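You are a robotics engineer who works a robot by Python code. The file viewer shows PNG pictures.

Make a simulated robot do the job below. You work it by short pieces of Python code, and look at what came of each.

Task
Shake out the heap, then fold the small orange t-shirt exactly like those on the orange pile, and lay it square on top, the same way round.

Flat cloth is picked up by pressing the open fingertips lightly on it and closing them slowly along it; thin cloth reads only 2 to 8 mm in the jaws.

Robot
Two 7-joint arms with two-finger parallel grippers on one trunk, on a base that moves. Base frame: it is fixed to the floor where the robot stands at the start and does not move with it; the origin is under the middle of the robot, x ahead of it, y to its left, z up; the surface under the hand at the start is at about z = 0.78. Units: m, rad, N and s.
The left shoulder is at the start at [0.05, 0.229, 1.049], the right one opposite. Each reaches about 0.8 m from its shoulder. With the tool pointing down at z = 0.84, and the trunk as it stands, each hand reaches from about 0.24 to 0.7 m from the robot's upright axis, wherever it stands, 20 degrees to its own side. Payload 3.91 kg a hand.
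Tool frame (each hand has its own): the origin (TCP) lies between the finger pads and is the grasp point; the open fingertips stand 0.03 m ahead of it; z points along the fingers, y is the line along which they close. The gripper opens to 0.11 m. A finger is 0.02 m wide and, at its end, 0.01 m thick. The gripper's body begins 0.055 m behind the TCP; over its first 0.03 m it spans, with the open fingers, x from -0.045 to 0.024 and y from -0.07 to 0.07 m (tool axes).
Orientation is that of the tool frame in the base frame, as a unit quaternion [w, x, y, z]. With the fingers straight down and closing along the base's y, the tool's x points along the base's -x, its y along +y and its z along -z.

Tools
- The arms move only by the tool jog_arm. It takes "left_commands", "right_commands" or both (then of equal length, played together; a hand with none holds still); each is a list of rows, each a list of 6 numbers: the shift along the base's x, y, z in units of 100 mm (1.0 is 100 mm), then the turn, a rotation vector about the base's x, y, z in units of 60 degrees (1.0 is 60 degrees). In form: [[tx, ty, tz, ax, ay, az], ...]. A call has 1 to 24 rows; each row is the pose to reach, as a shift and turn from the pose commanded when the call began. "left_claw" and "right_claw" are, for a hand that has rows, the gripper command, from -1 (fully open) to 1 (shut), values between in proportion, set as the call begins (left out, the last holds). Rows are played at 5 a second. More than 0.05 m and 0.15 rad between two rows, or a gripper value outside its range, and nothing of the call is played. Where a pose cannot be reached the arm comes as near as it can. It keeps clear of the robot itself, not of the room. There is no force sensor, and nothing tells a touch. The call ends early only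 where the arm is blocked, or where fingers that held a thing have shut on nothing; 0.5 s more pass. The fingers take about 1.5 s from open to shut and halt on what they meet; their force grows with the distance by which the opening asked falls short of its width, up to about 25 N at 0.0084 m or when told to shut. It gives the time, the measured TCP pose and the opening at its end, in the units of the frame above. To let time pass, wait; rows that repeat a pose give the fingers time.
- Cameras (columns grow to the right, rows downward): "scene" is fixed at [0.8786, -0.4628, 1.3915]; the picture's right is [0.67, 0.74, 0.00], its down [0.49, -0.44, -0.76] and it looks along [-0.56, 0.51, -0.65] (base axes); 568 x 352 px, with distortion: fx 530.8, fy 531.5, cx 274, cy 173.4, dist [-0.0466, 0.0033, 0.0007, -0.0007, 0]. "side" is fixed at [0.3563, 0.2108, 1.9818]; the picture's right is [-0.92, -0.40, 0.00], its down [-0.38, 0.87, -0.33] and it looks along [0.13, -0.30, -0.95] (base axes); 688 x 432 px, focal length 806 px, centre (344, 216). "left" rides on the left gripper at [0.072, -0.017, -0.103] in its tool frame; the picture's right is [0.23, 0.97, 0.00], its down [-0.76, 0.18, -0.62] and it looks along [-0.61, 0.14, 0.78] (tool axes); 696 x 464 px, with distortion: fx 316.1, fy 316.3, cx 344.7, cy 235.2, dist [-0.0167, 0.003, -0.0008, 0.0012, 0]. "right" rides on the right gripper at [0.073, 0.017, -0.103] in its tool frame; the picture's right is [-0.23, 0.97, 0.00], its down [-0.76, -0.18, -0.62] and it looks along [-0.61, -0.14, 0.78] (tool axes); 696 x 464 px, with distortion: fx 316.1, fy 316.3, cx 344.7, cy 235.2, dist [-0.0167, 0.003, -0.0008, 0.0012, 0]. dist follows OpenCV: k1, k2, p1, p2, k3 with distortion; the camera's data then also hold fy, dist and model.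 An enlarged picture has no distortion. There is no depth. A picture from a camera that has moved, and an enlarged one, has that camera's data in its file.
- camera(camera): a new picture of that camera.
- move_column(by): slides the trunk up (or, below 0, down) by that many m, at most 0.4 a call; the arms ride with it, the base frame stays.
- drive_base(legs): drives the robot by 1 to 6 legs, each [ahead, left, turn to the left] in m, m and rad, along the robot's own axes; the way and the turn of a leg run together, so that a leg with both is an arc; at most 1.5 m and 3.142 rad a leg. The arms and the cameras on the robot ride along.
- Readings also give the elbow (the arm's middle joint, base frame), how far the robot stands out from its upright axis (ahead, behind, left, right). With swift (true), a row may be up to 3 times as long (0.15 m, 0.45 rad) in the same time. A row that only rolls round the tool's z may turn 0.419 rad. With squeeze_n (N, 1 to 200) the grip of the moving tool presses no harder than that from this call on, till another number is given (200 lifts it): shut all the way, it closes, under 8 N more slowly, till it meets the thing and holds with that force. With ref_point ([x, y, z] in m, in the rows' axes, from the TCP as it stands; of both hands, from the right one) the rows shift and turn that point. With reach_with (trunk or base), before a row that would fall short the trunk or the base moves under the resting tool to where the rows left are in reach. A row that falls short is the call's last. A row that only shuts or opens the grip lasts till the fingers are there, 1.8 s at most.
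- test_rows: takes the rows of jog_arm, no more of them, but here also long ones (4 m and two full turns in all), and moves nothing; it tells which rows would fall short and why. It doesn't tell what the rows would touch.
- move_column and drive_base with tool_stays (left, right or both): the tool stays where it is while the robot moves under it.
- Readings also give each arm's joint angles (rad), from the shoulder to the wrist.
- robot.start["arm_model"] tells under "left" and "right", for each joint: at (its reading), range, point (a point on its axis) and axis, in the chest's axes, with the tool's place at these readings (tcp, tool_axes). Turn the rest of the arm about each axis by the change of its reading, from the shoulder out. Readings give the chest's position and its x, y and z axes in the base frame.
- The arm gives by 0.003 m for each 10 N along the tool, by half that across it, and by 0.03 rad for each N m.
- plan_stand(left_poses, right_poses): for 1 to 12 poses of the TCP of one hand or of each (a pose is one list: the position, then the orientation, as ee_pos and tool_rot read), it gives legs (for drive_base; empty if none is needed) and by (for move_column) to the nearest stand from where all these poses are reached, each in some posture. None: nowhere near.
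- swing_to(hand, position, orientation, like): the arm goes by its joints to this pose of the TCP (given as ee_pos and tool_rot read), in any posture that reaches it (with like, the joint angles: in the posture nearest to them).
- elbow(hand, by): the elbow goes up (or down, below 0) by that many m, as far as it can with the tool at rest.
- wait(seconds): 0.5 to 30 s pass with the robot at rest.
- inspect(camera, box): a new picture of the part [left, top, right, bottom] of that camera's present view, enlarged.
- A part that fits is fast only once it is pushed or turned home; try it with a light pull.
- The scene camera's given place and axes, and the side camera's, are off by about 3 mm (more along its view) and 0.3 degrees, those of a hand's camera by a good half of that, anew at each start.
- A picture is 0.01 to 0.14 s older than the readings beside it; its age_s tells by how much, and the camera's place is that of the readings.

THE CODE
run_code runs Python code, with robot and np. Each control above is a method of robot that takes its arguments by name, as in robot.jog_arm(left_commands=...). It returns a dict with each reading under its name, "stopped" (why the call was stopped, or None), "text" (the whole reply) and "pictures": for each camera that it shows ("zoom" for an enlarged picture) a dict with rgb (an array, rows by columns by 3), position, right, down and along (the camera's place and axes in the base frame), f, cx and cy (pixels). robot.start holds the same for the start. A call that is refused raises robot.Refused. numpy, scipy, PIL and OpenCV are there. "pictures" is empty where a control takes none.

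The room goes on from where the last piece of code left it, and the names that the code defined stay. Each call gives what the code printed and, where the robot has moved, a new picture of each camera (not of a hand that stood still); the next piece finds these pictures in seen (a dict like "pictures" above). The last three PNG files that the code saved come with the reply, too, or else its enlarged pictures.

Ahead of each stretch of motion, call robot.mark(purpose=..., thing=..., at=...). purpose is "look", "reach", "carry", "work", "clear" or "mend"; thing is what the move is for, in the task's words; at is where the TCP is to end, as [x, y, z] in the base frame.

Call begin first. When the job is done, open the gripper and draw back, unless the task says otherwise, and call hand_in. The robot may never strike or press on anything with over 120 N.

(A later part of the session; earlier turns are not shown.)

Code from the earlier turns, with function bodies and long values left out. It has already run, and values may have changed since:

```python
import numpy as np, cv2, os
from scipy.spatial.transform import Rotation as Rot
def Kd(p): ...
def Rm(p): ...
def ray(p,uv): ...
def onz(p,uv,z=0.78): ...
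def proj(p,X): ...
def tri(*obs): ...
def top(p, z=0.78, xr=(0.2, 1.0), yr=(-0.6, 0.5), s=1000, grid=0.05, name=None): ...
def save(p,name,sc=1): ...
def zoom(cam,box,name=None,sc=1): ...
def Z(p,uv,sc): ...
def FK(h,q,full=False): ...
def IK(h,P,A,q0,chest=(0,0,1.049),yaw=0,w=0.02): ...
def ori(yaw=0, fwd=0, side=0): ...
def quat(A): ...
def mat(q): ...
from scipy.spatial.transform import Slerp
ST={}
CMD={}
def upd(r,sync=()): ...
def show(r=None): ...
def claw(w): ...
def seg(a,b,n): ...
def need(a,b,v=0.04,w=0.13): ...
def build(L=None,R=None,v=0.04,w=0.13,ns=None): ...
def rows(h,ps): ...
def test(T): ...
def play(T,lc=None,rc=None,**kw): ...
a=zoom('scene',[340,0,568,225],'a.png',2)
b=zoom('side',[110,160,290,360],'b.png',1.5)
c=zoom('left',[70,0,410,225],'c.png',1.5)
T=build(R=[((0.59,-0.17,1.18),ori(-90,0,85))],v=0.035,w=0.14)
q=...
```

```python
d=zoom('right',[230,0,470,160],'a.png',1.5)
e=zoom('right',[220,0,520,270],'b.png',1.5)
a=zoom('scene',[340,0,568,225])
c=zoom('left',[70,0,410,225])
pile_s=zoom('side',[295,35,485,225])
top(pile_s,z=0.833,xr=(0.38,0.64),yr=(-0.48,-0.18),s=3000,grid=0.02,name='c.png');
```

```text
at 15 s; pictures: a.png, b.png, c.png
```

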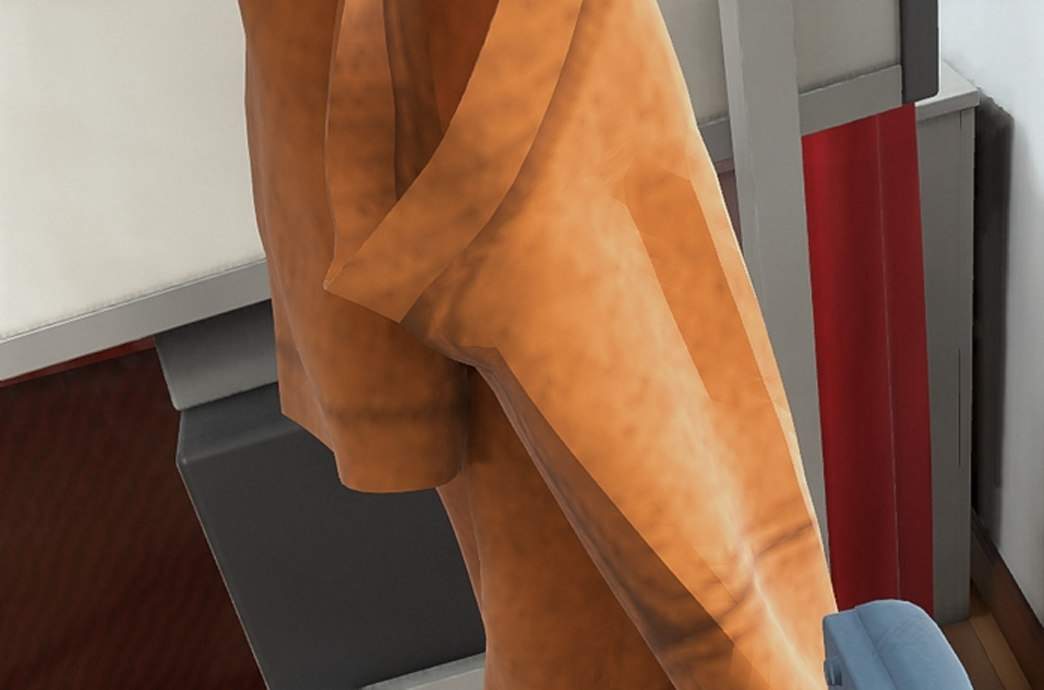

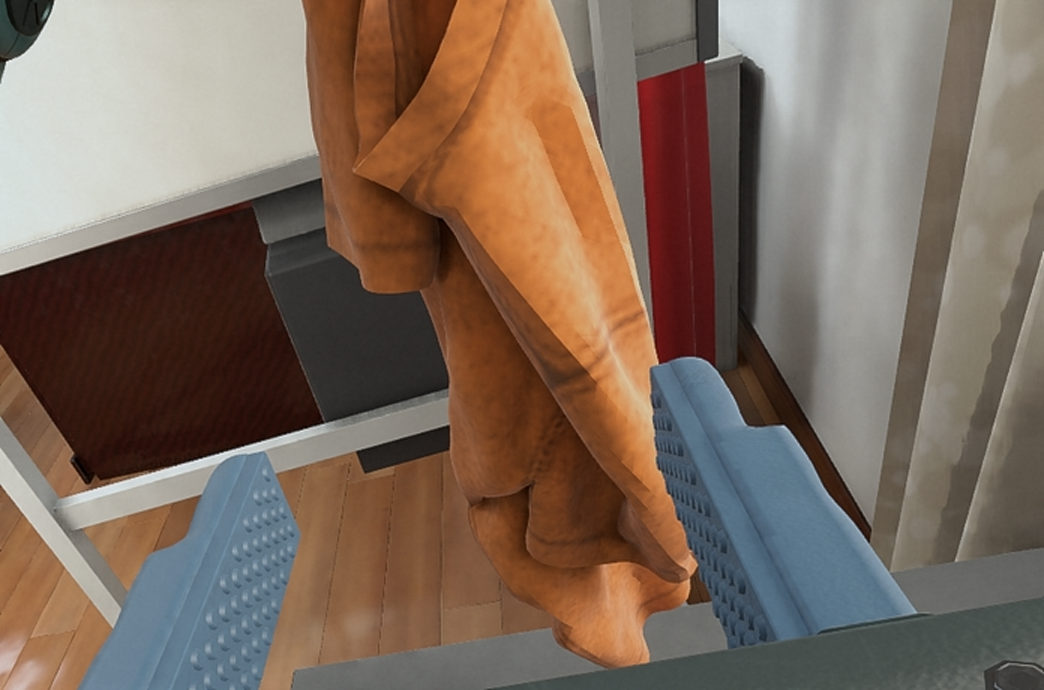

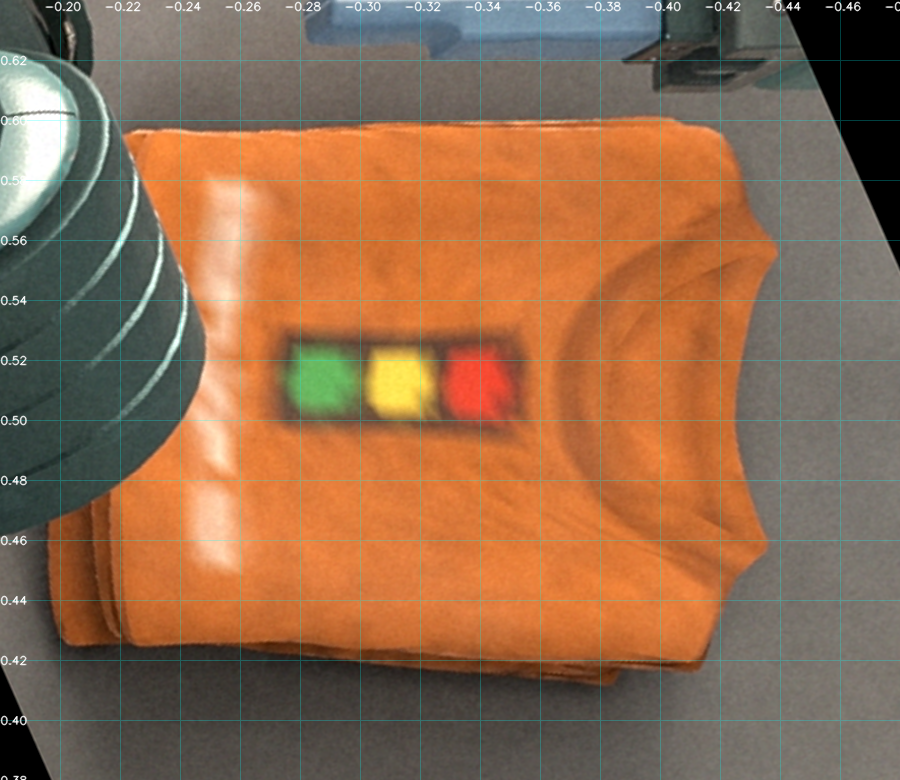

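```python
save(a,'a.png',2); save(c,'c.png',1.5)
print('tip',tri(Z(c,(392,467),1.5),Z(d,(327,288),1.5)))
print('armhole',tri(Z(a,(678,225),2),Z(d,(655,645),1.5)))
print('armhole',tri(Z(a,(835,215),2),Z(d,(815,530),1.5)))
print('sleeve tip',tri(Z(a,(735,525),2),Z(e,(683,580),1.5)))
```

```text
tip (array([0.566, 0.01 , 1.194]), [0.0018881164379124012, 0.0018881164379122945])
armhole (array([ 0.613, -0.001,  1.106]), [0.005125168921570839, 0.005125168921570815])
armhole (array([0.653, 0.029, 1.112]), [0.0021293287785702996, 0.0021293287785701873])
sleeve tip (array([0.658, 0.01 , 0.987]), [0.002839545122922142, 0.002839545122922094])
at 15 s; pictures: a.png, c.png
```

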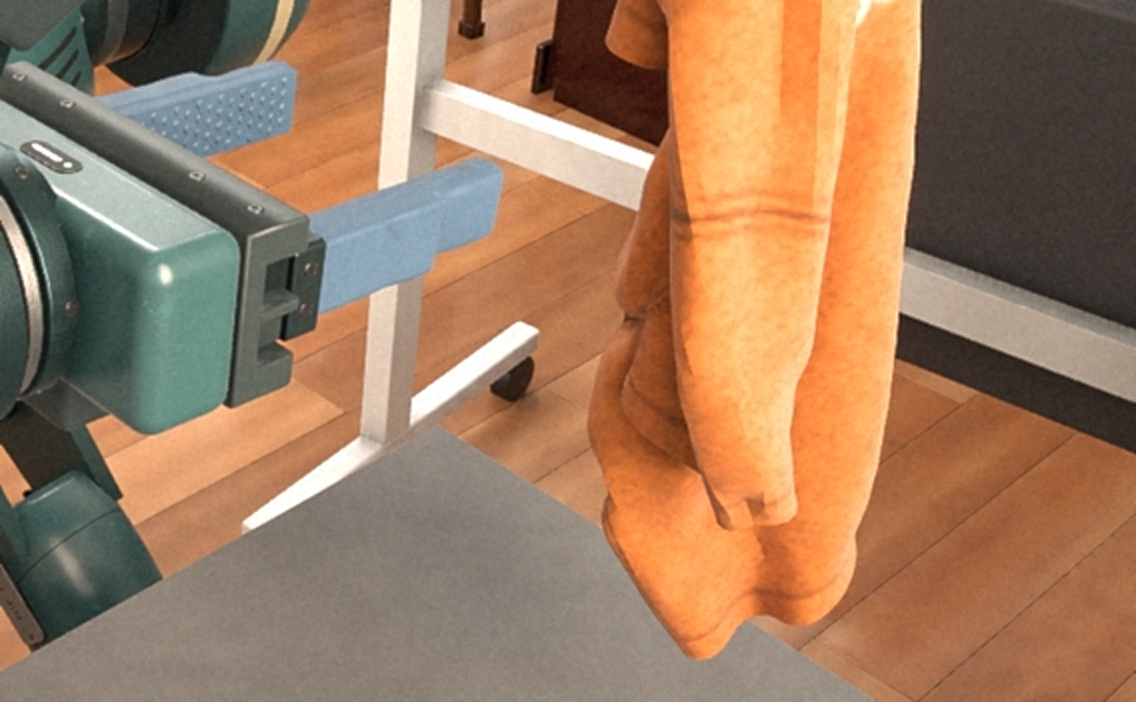

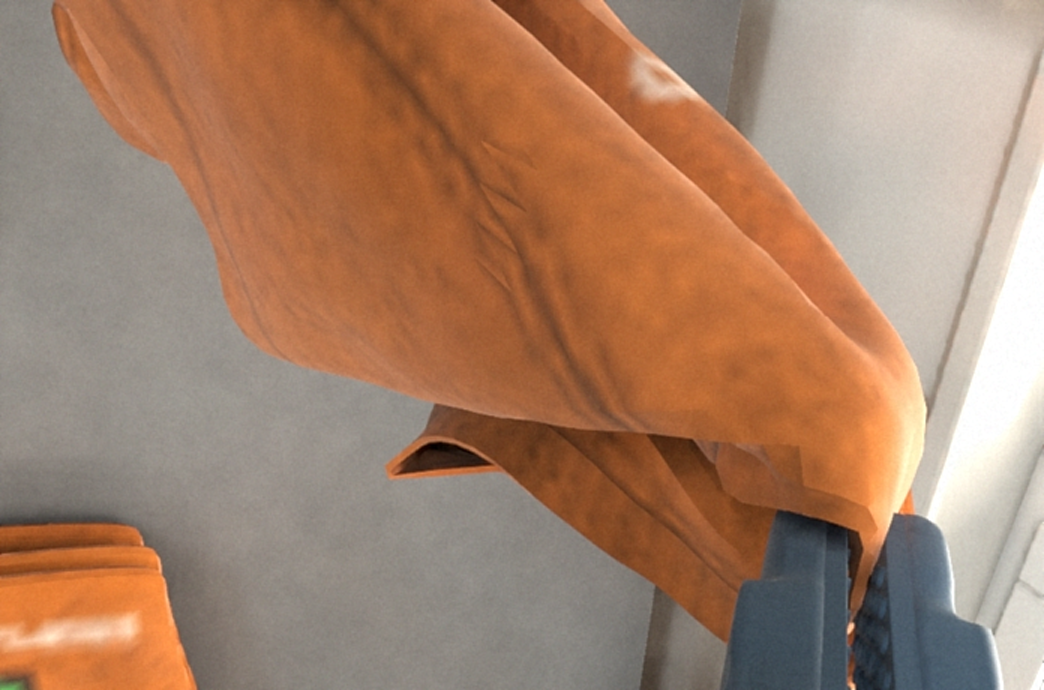

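```python
def match(p1,uv1,sc1,p2,poly,sc2):
    poly=np.array(poly,float); best=None
    for a_,b_ in zip(poly[:-1],poly[1:]):
        for t in np.linspace(0,1,40):
            X,e_=tri(Z(p1,uv1,sc1),Z(p2,a_+(b_-a_)*t,sc2))
            if best is None or e_[0]<best[1]: best=(X,e_[0])
    return best
for uv in [(470,365),(520,440),(570,520),(620,590),(655,645),(680,688)]:
    print('edge',uv,match(d,uv,1.5,a,[(664,-150),(668,0),(668,130),(672,225),(678,340),(692,420),(720,525)],2))
for uv in [(750,290),(790,410),(815,530),(835,600)]:
    print('far',uv,match(d,uv,1.5,a,[(860,-100),(852,0),(845,110),(830,215),(815,340)],2))
for uv in [(283,413),(340,482),(390,492),(440,487),(465,470)]:
    print('slvA',uv,match(d,uv,1.5,c,[(400,400),(290,365),(245,335),(222,290),(205,220),(165,160),(110,120),(70,70),(55,10)],1.5),match(d,uv,1.5,a,[(620,0),(606,45),(640,65),(668,70)],2))
```

```text
edge (470, 365) (array([0.587, 0.004, 1.176]), 0.00012544765067206708)
edge (520, 440) (array([ 0.593, -0.   ,  1.161]), 0.0001495775100281376)
edge (570, 520) (array([ 0.6  , -0.004,  1.145]), 0.0001434949532977947)
edge (620, 590) (array([ 0.607, -0.009,  1.13 ]), 6.797441609325227e-05)
edge (655, 645) (array([ 0.612, -0.011,  1.118]), 0.0001241125561552243)
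edge (680, 688) (array([ 0.616, -0.012,  1.107]), 1.163260051875414e-05)
far (750, 290) (array([0.643, 0.026, 1.169]), 0.00017543719738423075)
far (790, 410) (array([0.649, 0.025, 1.144]), 0.00021027725302686723)
far (815, 530) (array([0.652, 0.026, 1.116]), 0.0001494756249223267)
far (835, 600) (array([0.655, 0.024, 1.099]), 5.3185704769455745e-06)
slvA (283, 413) (array([0.538, 0.062, 1.158]), 0.0009152706972165109) (array([0.544, 0.039, 1.158]), 0.007144885765161143)
slvA (340, 482) (array([0.547, 0.052, 1.142]), 1.3840191047322335e-05) (array([0.551, 0.03 , 1.151]), 6.878396983554864e-05)
slvA (390, 492) (array([0.564, 0.015, 1.152]), 3.477421082571221e-06) (array([0.565, 0.008, 1.154]), 5.012018358331213e-05)
slvA (440, 487) (array([0.575, 0.009, 1.153]), 9.92691970588118e-05) (array([ 0.577, -0.012,  1.161]), 4.31627500301392e-05)
slvA (465, 470) (array([0.581, 0.007, 1.155]), 3.828734853225806e-05) (array([ 0.583, -0.021,  1.166]), 3.6315886181979104e-05)
at 15 s; pictures: none, as the robot has not moved
```

```python
def frame(z,xhint):
    z=np.array(z,float); z/=np.linalg.norm(z); x=np.array(xhint,float); x-=z*(x@z); x/=np.linalg.norm(x)
    return np.c_[x,np.cross(z,x),z]
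u=np.array([np.cos(np.radians(50)),np.sin(np.radians(50)),0])
AB=frame(u,[-0.22,0.18,0.95]); PB=np.array([0.607,-0.013,1.124])
robot.mark(purpose='reach',thing='other shoulder of the small orange t-shirt',at=list(map(float,PB)))
T=build(R=[(PB-0.055*u,AB)],v=0.03,w=0.13)
r=play(T,rc=claw(0.042))
d=zoom('right',[200,0,500,260],'a.png',1.5)
a=zoom('scene',[340,0,568,160],'b.png',2)
```

```text
t 16.5 stopped None base [0.1263, -0.0672, 0.001] chest [0.1246, -0.0708, 1.0482] out [0.49, 0.3, 0.4, 0.47]
  left [0.58 0.03 1.3 ] z [ 0.704 -0.001 -0.711] y [ 0.711 -0.003  0.704] open 0.0041 q [ 2.423  0.421 -1.41   1.415  1.607 -1.766 -0.569] elb [0.364 0.267 1.269]
  right [ 0.571 -0.055  1.124] z [ 0.644  0.765 -0.002] y [ 0.732 -0.616  0.289] open 0.042 q [ 2.361  0.639 -2.128  2.244 -0.138 -0.585 -1.147] elb [ 0.365 -0.471  1.225]
at 17 s; pictures: scene, right, side, a.png, b.png
```

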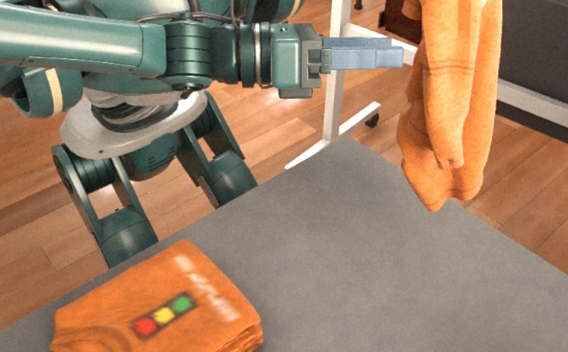

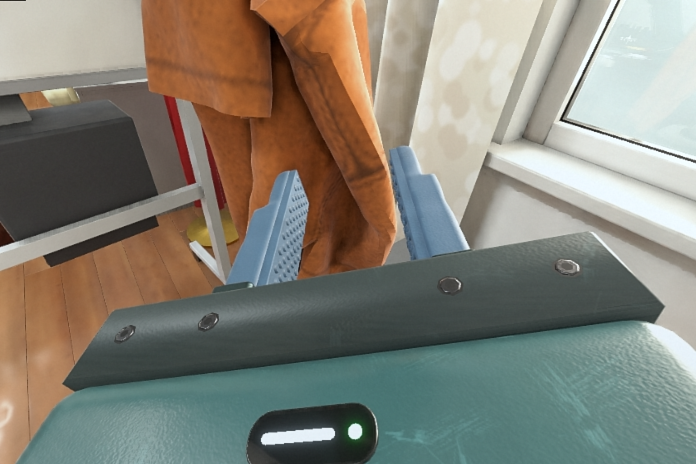

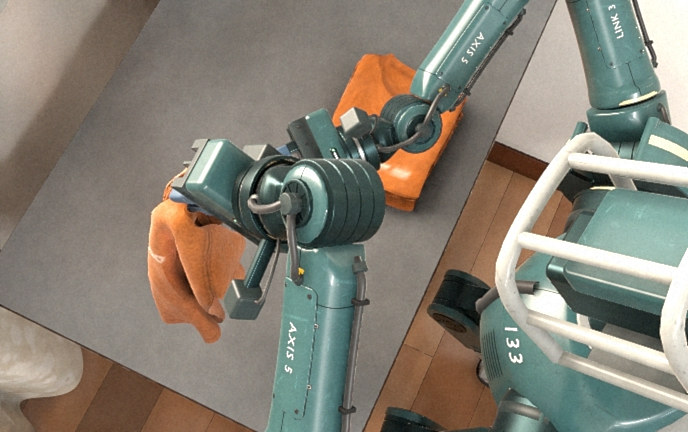

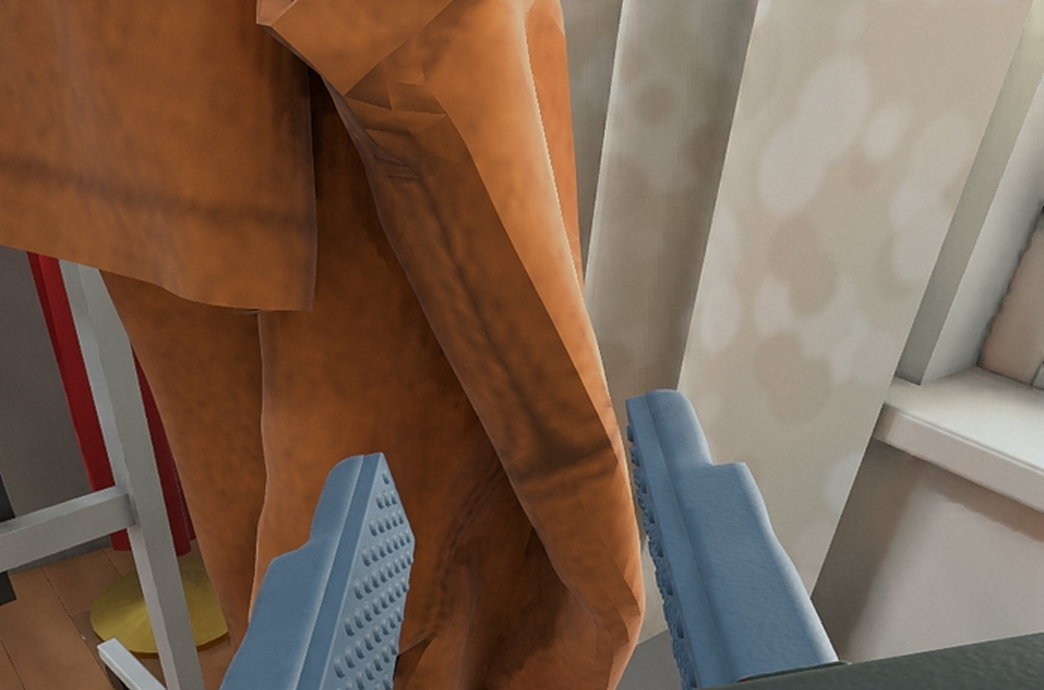

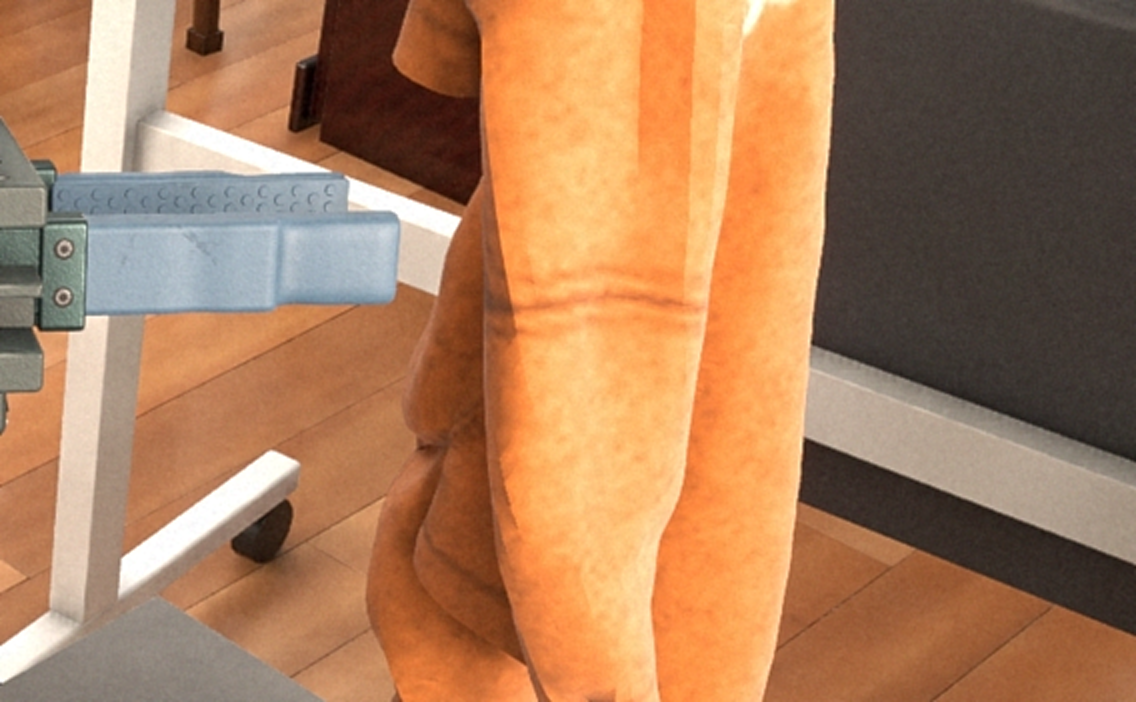

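```python
print(tri(Z(d,(550,455),1.5),Z(a,(492,300),2)), tri(Z(d,(610,440),1.5),Z(a,(520,300),2)))
for uv in [(420,200),(460,290),(500,365),(545,440)]:
    print(uv,match(d,uv,1.5,a,[(482,-100),(484,0),(484,130),(490,250),(494,330)],2))
im=d['rgb'].copy()
for dz,col in((0.0,(0,255,0)),(-0.022,(0,0,255))):
  for s in(-1,1):
    cc=PB+AB[:,2]*(0.03+dz)
    pts=[cc+AB[:,1]*s*a_+AB[:,0]*b_ for a_,b_ in((0.021,-0.01),(0.021,0.01),(0.031,0.01),(0.031,-0.01))]
    cv2.polylines(im,[proj(d,pts).round().astype(np.int32)],True,col,1)
save(im,'a.png',1.5)
```

```text
(array([ 0.618, -0.014,  1.113]), [0.001195550540062808, 0.0011955505400629881]) (array([ 0.629, -0.02 ,  1.118]), [0.0004381729306486523, 0.0004381729306488802])
(420, 200) (array([0.593, 0.001, 1.164]), 0.00013988415239774056)
(460, 290) (array([ 0.599, -0.003,  1.149]), 0.00016636572205186857)
(500, 365) (array([ 0.606, -0.008,  1.135]), 0.00012949489820855809)
(545, 440) (array([ 0.616, -0.014,  1.118]), 7.980833923147802e-05)
at 17 s; pictures: a.png
```

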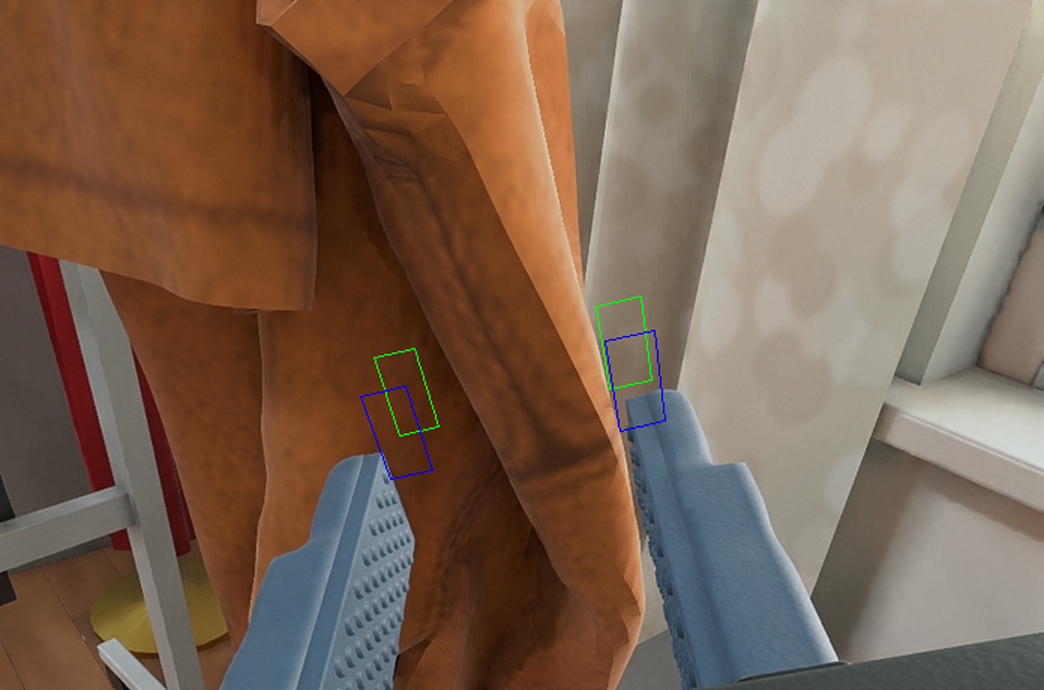

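```python
PB=np.array([0.6045,-0.017,1.133])
robot.mark(purpose='reach',thing='other shoulder of the small orange t-shirt',at=list(map(float,PB)))
r=play(build(R=[(PB,AB)],v=0.02))
r=play(build(R=[CMD['right']]),rc=1)
d=zoom('right',[200,0,500,260],'a.png',1.5)
```

```text
t 18.7 stopped None base [0.1263, -0.0672, 0.001] chest [0.1246, -0.0707, 1.0483] out [0.53, 0.3, 0.4, 0.43]
  left [0.58 0.03 1.3 ] z [ 0.704 -0.001 -0.711] y [ 0.711 -0.003  0.704] open 0.0041 q [ 2.423  0.421 -1.41   1.415  1.607 -1.766 -0.569] elb [0.363 0.267 1.269]
  right [ 0.605 -0.018  1.133] z [ 0.644  0.765 -0.002] y [ 0.732 -0.616  0.289] open 0.042 q [ 2.309  0.497 -2.082  2.066 -0.115 -0.552 -1.129] elb [ 0.389 -0.432  1.23 ]
t 19.7 stopped None base [0.1263, -0.0672, 0.001] chest [0.1246, -0.0707, 1.0483] out [0.51, 0.3, 0.4, 0.43]
  left [0.58 0.03 1.3 ] z [ 0.704 -0.001 -0.711] y [ 0.711 -0.003  0.704] open 0.0041 q [ 2.423  0.421 -1.41   1.415  1.607 -1.766 -0.569] elb [0.363 0.267 1.269]
  right [ 0.605 -0.018  1.133] z [ 0.644  0.765 -0.002] y [ 0.732 -0.616  0.289] open 0.0026 q [ 2.309  0.497 -2.082  2.065 -0.115 -0.552 -1.129] elb [ 0.389 -0.432  1.23 ]
at 20 s; pictures: scene, right, side, a.png
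```

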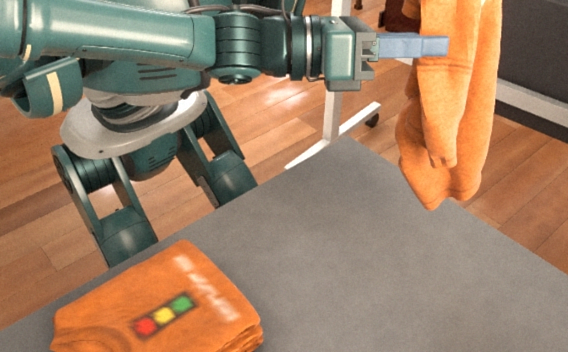

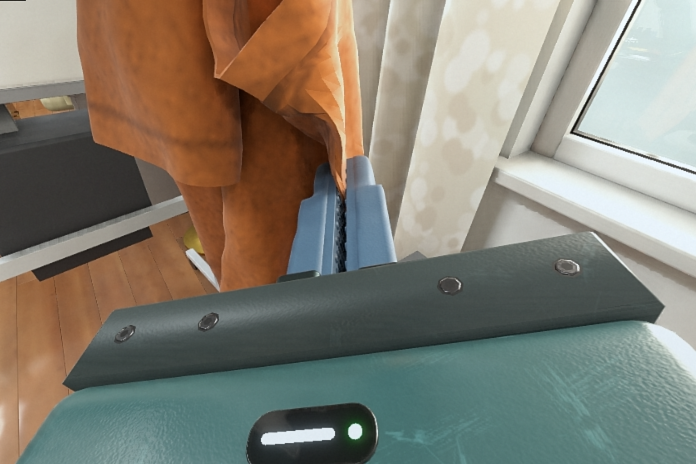

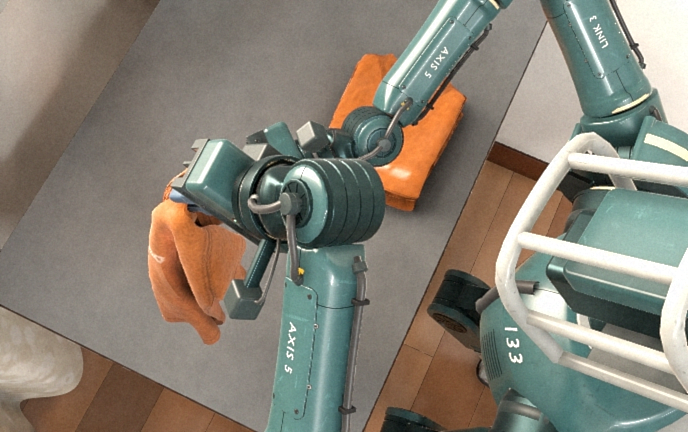

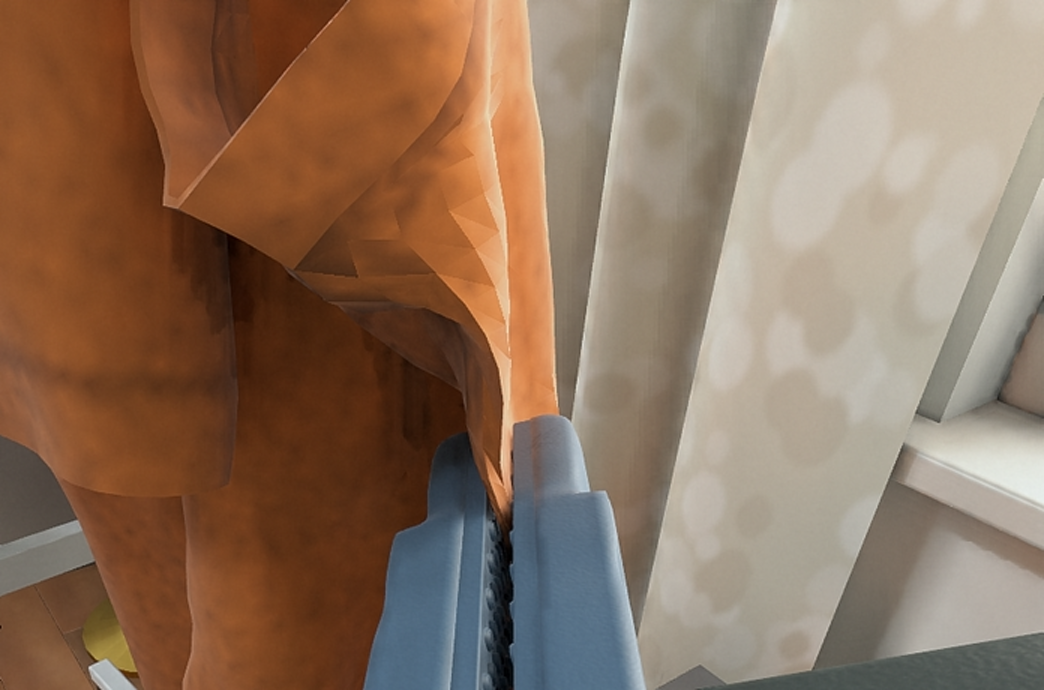

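```python
def G(p,A,dz=0.02): return (np.array(p,float)-dz*A[:,2],A)
def chk(T,step=3):
    for h in T:
        q=np.array(ST[h+'_joint angles'])
        for i,(p,A) in enumerate(T[h]):
            q,e1,e2=IK(h,p,A,q,ST['chest position'],yaw=ST['robot x, y, heading'][2])
            if i%step==0 or i==len(T[h])-1 or e1>0.002: print(h[0],i,p,q,round(e1,4),round(e2,3),'elb',FK(h,q,True)[2][3]+ST['chest position'])
AL=ori(-90,45,-8); AR=ori(-90,45,14)
ARm=Slerp([0,1],Rot.from_matrix([AB,AR]))(0.5).as_matrix()
robot.mark(purpose='work',thing='shake out the small orange t-shirt',at=[0.57,-0.14,1.27])
T=build(L=[G((0.59,0.04,1.275),ori(-90,45,-4)),G((0.58,0.05,1.26),AL)],R=[G((0.60,-0.088,1.168),ARm),G((0.58,-0.138,1.255),AR)],v=0.025,w=0.11)
chk(T)
r=play(T)
```

```text
l 0 [0.579 0.032 1.298] [ 2.418  0.436 -1.406  1.434  1.607 -1.758 -0.56 ] 0.0 0.0 elb [0.364 0.271 1.267]
l 3 [0.577 0.038 1.293] [ 2.403  0.477 -1.393  1.479  1.617 -1.737 -0.542] 0.0 0.0 elb [0.363 0.283 1.261]
l 6 [0.574 0.043 1.287] [ 2.388  0.519 -1.379  1.528  1.628 -1.716 -0.521] 0.0 0.0 elb [0.363 0.295 1.254]
l 9 [0.569 0.049 1.279] [ 2.372  0.566 -1.364  1.586  1.641 -1.694 -0.496] 0.0 0.0 elb [0.361 0.308 1.247]
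l 11 [0.566 0.053 1.274] [ 2.362  0.597 -1.354  1.623  1.649 -1.679 -0.481] 0.0 0.0 elb [0.36  0.317 1.241]
r 0 [ 0.601 -0.031  1.14 ] [ 2.441  0.501 -2.163  2.075 -0.027 -0.46  -1.162] 0.0 0.0 elb [ 0.363 -0.434  1.255]
r 3 [ 0.592 -0.072  1.162] [ 2.838  0.412 -2.444  2.056  0.135 -0.137 -1.197] 0.0 0.0 elb [ 0.276 -0.412  1.32 ]
r 6 [ 0.583 -0.107  1.192] [ 2.931  0.471 -2.384  1.957 -0.979  0.356 -0.212] 0.0 0.0 elb [ 0.248 -0.428  1.322]
r 9 [ 0.573 -0.128  1.238] [ 2.937  0.46  -2.24   1.764 -0.898  0.806 -0.449] 0.0 0.0 elb [ 0.245 -0.423  1.325]
r 11 [ 0.566 -0.142  1.269] [ 2.937  0.411 -2.174  1.619 -0.899  1.064 -0.579] 0.0 0.0 elb [ 0.245 -0.409  1.331]
t 24.0 stopped None base [0.1263, -0.0672, 0.001] chest [0.1246, -0.0708, 1.0485] out [0.48, 0.3, 0.45, 0.43]
  left [0.566 0.051 1.274] z [ 0.706 -0.129 -0.697] y [0.706 0.049 0.706] open 0.0041 q [ 2.358  0.595 -1.349  1.625  1.646 -1.677 -0.48 ] elb [0.36  0.316 1.241]
  right [ 0.566 -0.142  1.268] z [ 0.697  0.22  -0.682] y [ 0.711 -0.086  0.698] open 0.0026 q [ 2.789  0.483 -1.96   1.618 -1.079  1.197 -0.49 ] elb [ 0.28  -0.427  1.312]
at 24 s; pictures: scene, right, left, side
```

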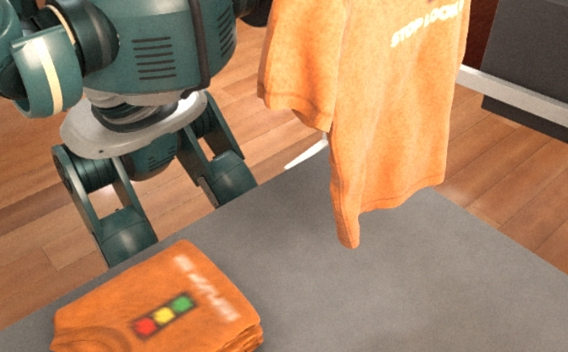

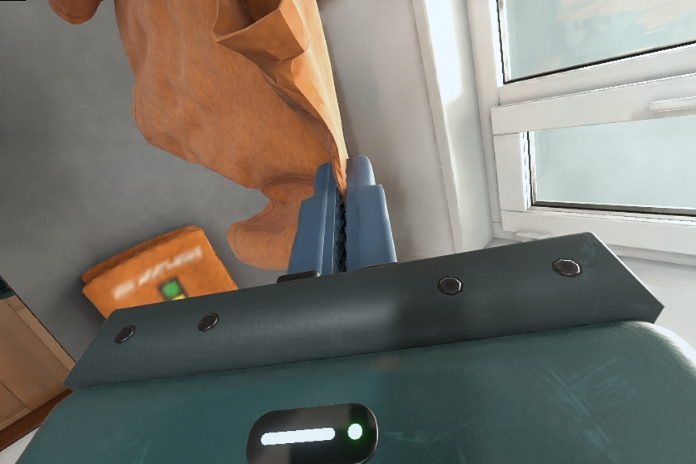

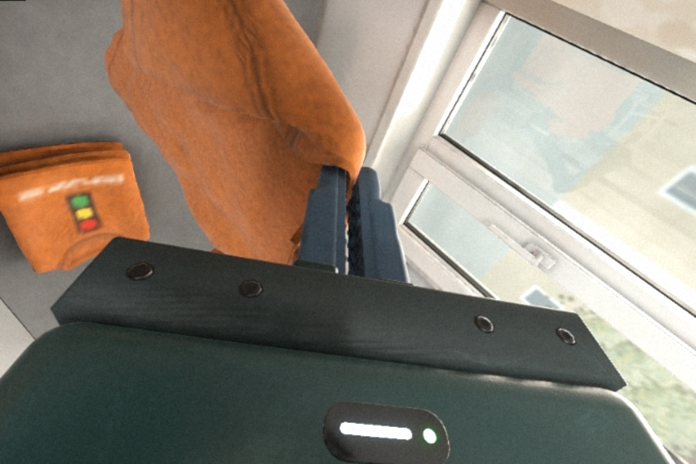

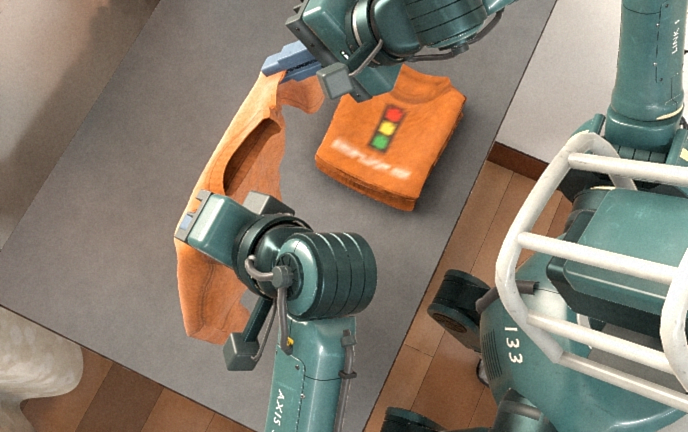

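```python
a=zoom('scene',[200,0,568,260],'a.png',2)
b=zoom('side',[130,30,370,360],'b.png',1.8)
d=zoom('right',[20,0,440,280],'c.png',1.5)
```

```text
at 26 s; pictures: a.png, b.png, c.png
```

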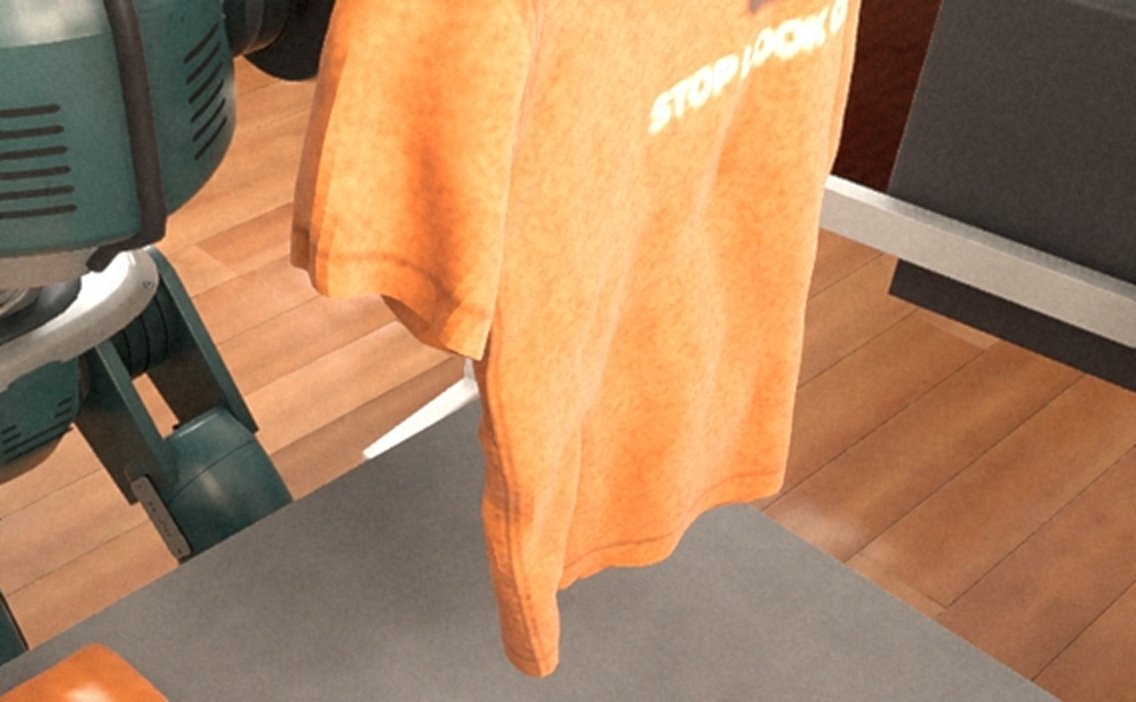

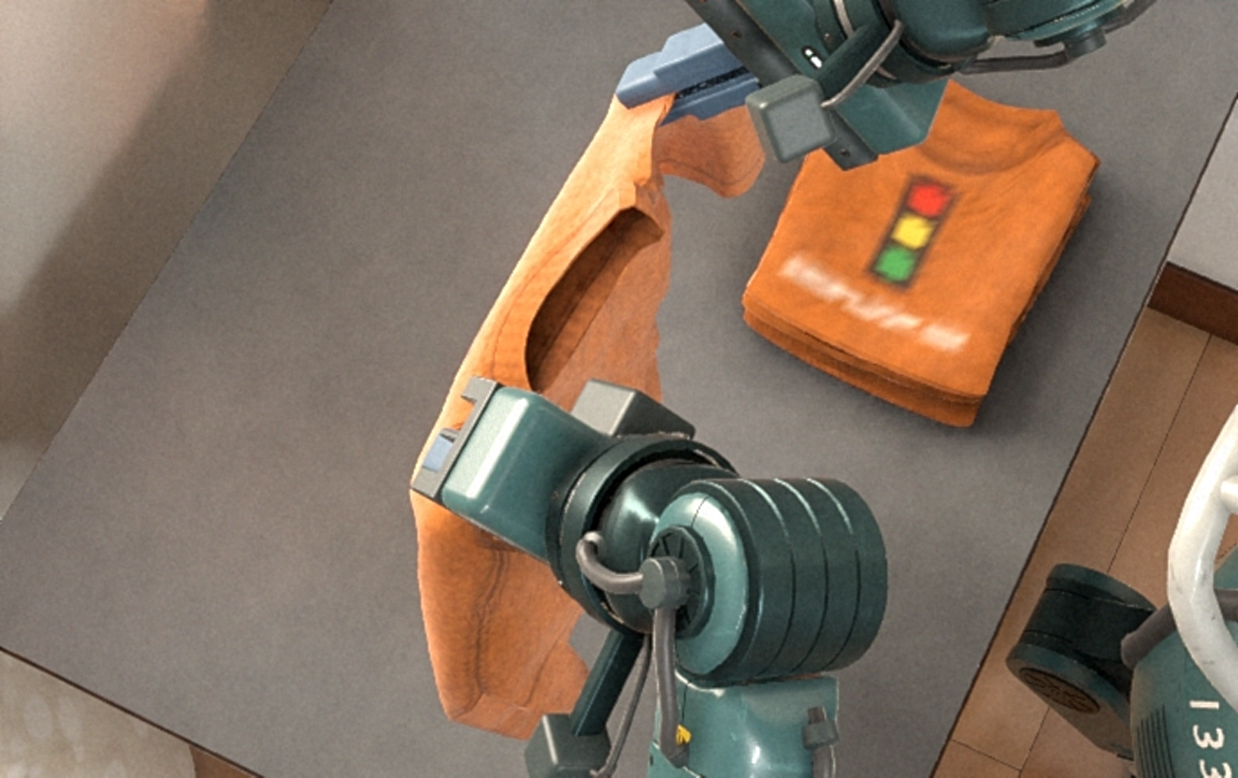

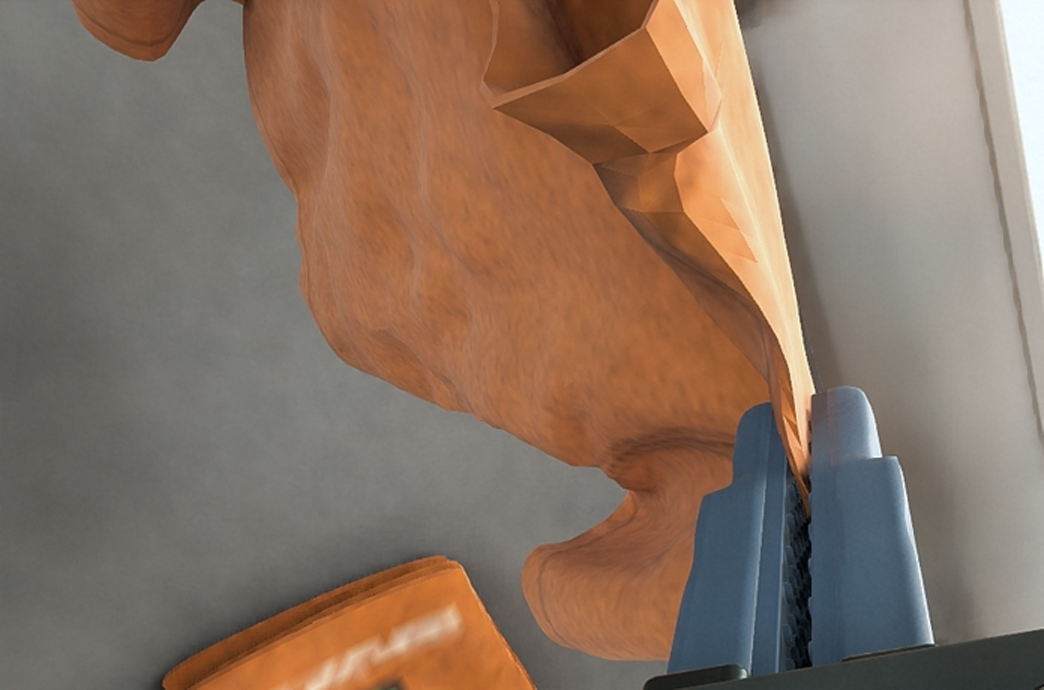

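```python
def onx(p,uv,x):
    o,v=ray(p,uv); return o+v*(x-o[0])/v[0]
print('hem',[onx(a,(u_/2,v_/2),0.59) for u_,v_ in[(560,590),(660,562),(780,490),(535,678)]])
pl,pr=CMD['left'][0],CMD['right'][0]
offs=[(0.03,0,0.09),(-0.02,0,-0.01),(0.03,0,0.09),(-0.02,0,-0.01),(0.03,0,0.09),(-0.02,0,-0.01),(-0.025,0,-0.01),(-0.035,0,-0.01),(-0.05,0.002,-0.01),(-0.07,0.004,-0.01),(-0.09,0.006,-0.012),(-0.105,0.007,-0.014),(-0.115,0.008,-0.015),(-0.12,0.008,-0.015)]
T={'left':[(pl+np.array(o)+[0,0.002,0],AL) for o in offs],'right':[(pr+np.array(o)-[0,0.002,0],AR) for o in offs]}
test(T); chk(T,20)
```

```text
hem [array([ 0.59 , -0.053,  0.889]), array([0.59 , 0.035, 0.85 ]), array([0.59 , 0.154, 0.831]), array([ 0.59 , -0.064,  0.83 ])]
14 rows: every row is in reach
l 0 [0.596 0.055 1.364] [ 2.458  0.388 -1.355  1.118  1.636 -1.751 -0.763] 0.0 0.0 elb [0.357 0.258 1.279]
l 13 [0.446 0.063 1.259] [ 2.51   0.73  -1.268  1.945  1.871 -1.778 -0.233] 0.0 0.0 elb [0.314 0.351 1.249]
r 0 [ 0.596 -0.144  1.359] [ 2.736  0.31  -1.902  1.122 -1.003  1.39  -0.748] 0.0 0.0 elb [ 0.299 -0.376  1.322]
r 13 [ 0.446 -0.136  1.254] [ 2.937  0.598 -1.792  1.923 -1.03   1.313 -0.227] 0.0 0.0 elb [ 0.233 -0.458  1.309]
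at 26 s; pictures: scene, side
```

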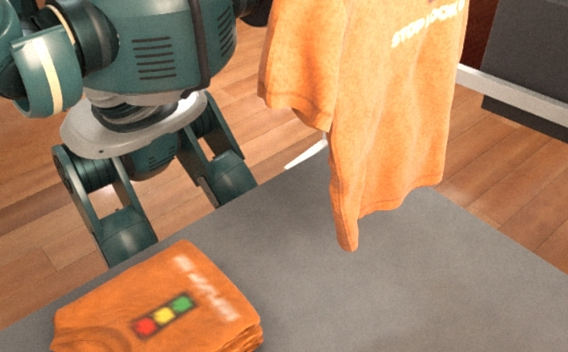

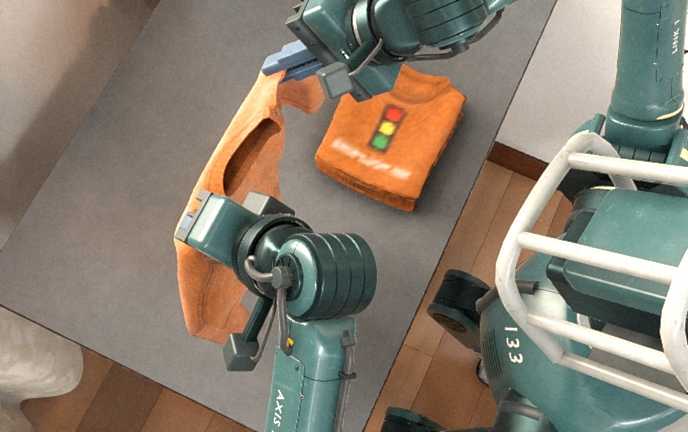

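```python
robot.mark(purpose='work',thing='shake out the small orange t-shirt',at=[0.446,-0.136,1.254])
r=play(T,swift=True)
```

```text
t 30.9 stopped None base [0.1263, -0.0672, 0.001] chest [0.1247, -0.0707, 1.0484] out [0.36, 0.3, 0.49, 0.45]
  left [0.446 0.062 1.258] z [ 0.706 -0.131 -0.696] y [0.706 0.052 0.706] open 0.0041 q [ 2.491  0.726 -1.246  1.948  1.861 -1.784 -0.229] elb [0.317 0.35  1.247]
  right [ 0.446 -0.136  1.254] z [ 0.7    0.212 -0.682] y [ 0.709 -0.09   0.7  ] open 0.0026 q [ 2.674  0.609 -1.482  1.92  -1.196  1.518 -0.127] elb [ 0.293 -0.46   1.286]
at 31 s; pictures: scene, right, left, side
```

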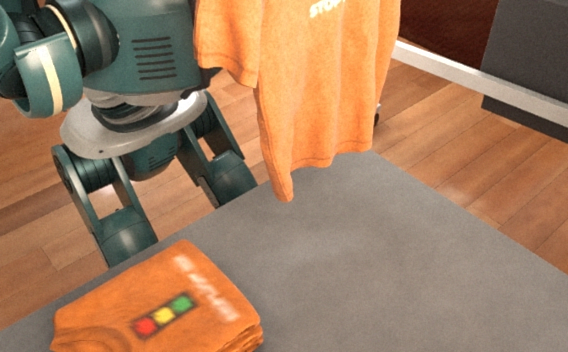

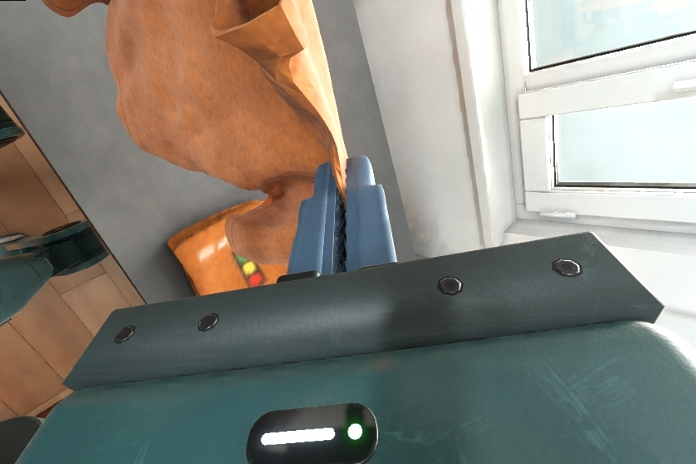

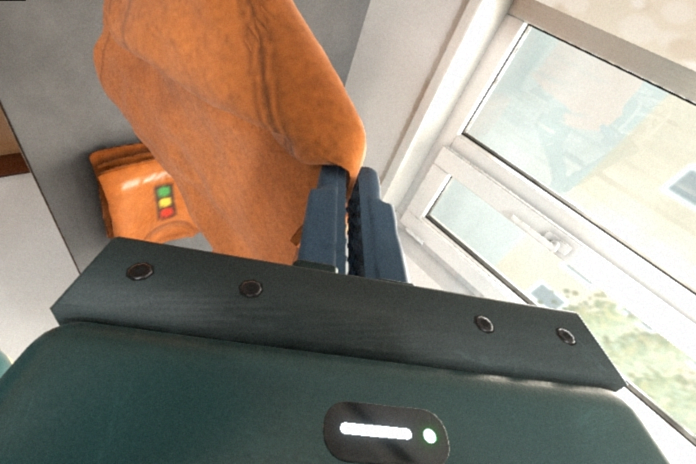

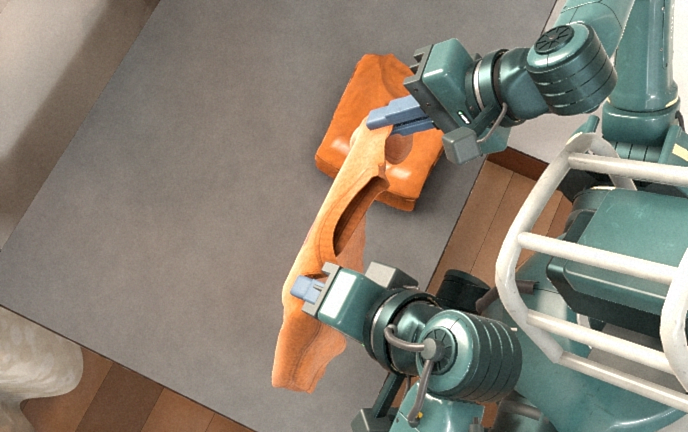

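```python
a=zoom('scene',[170,0,450,215],'a.png',2)
d=zoom('right',[20,0,440,280],'c.png',1.5)
b=zoom('side',[230,90,450,410],'b.png',1.8)
```

```text
at 34 s; pictures: a.png, c.png, b.png
```

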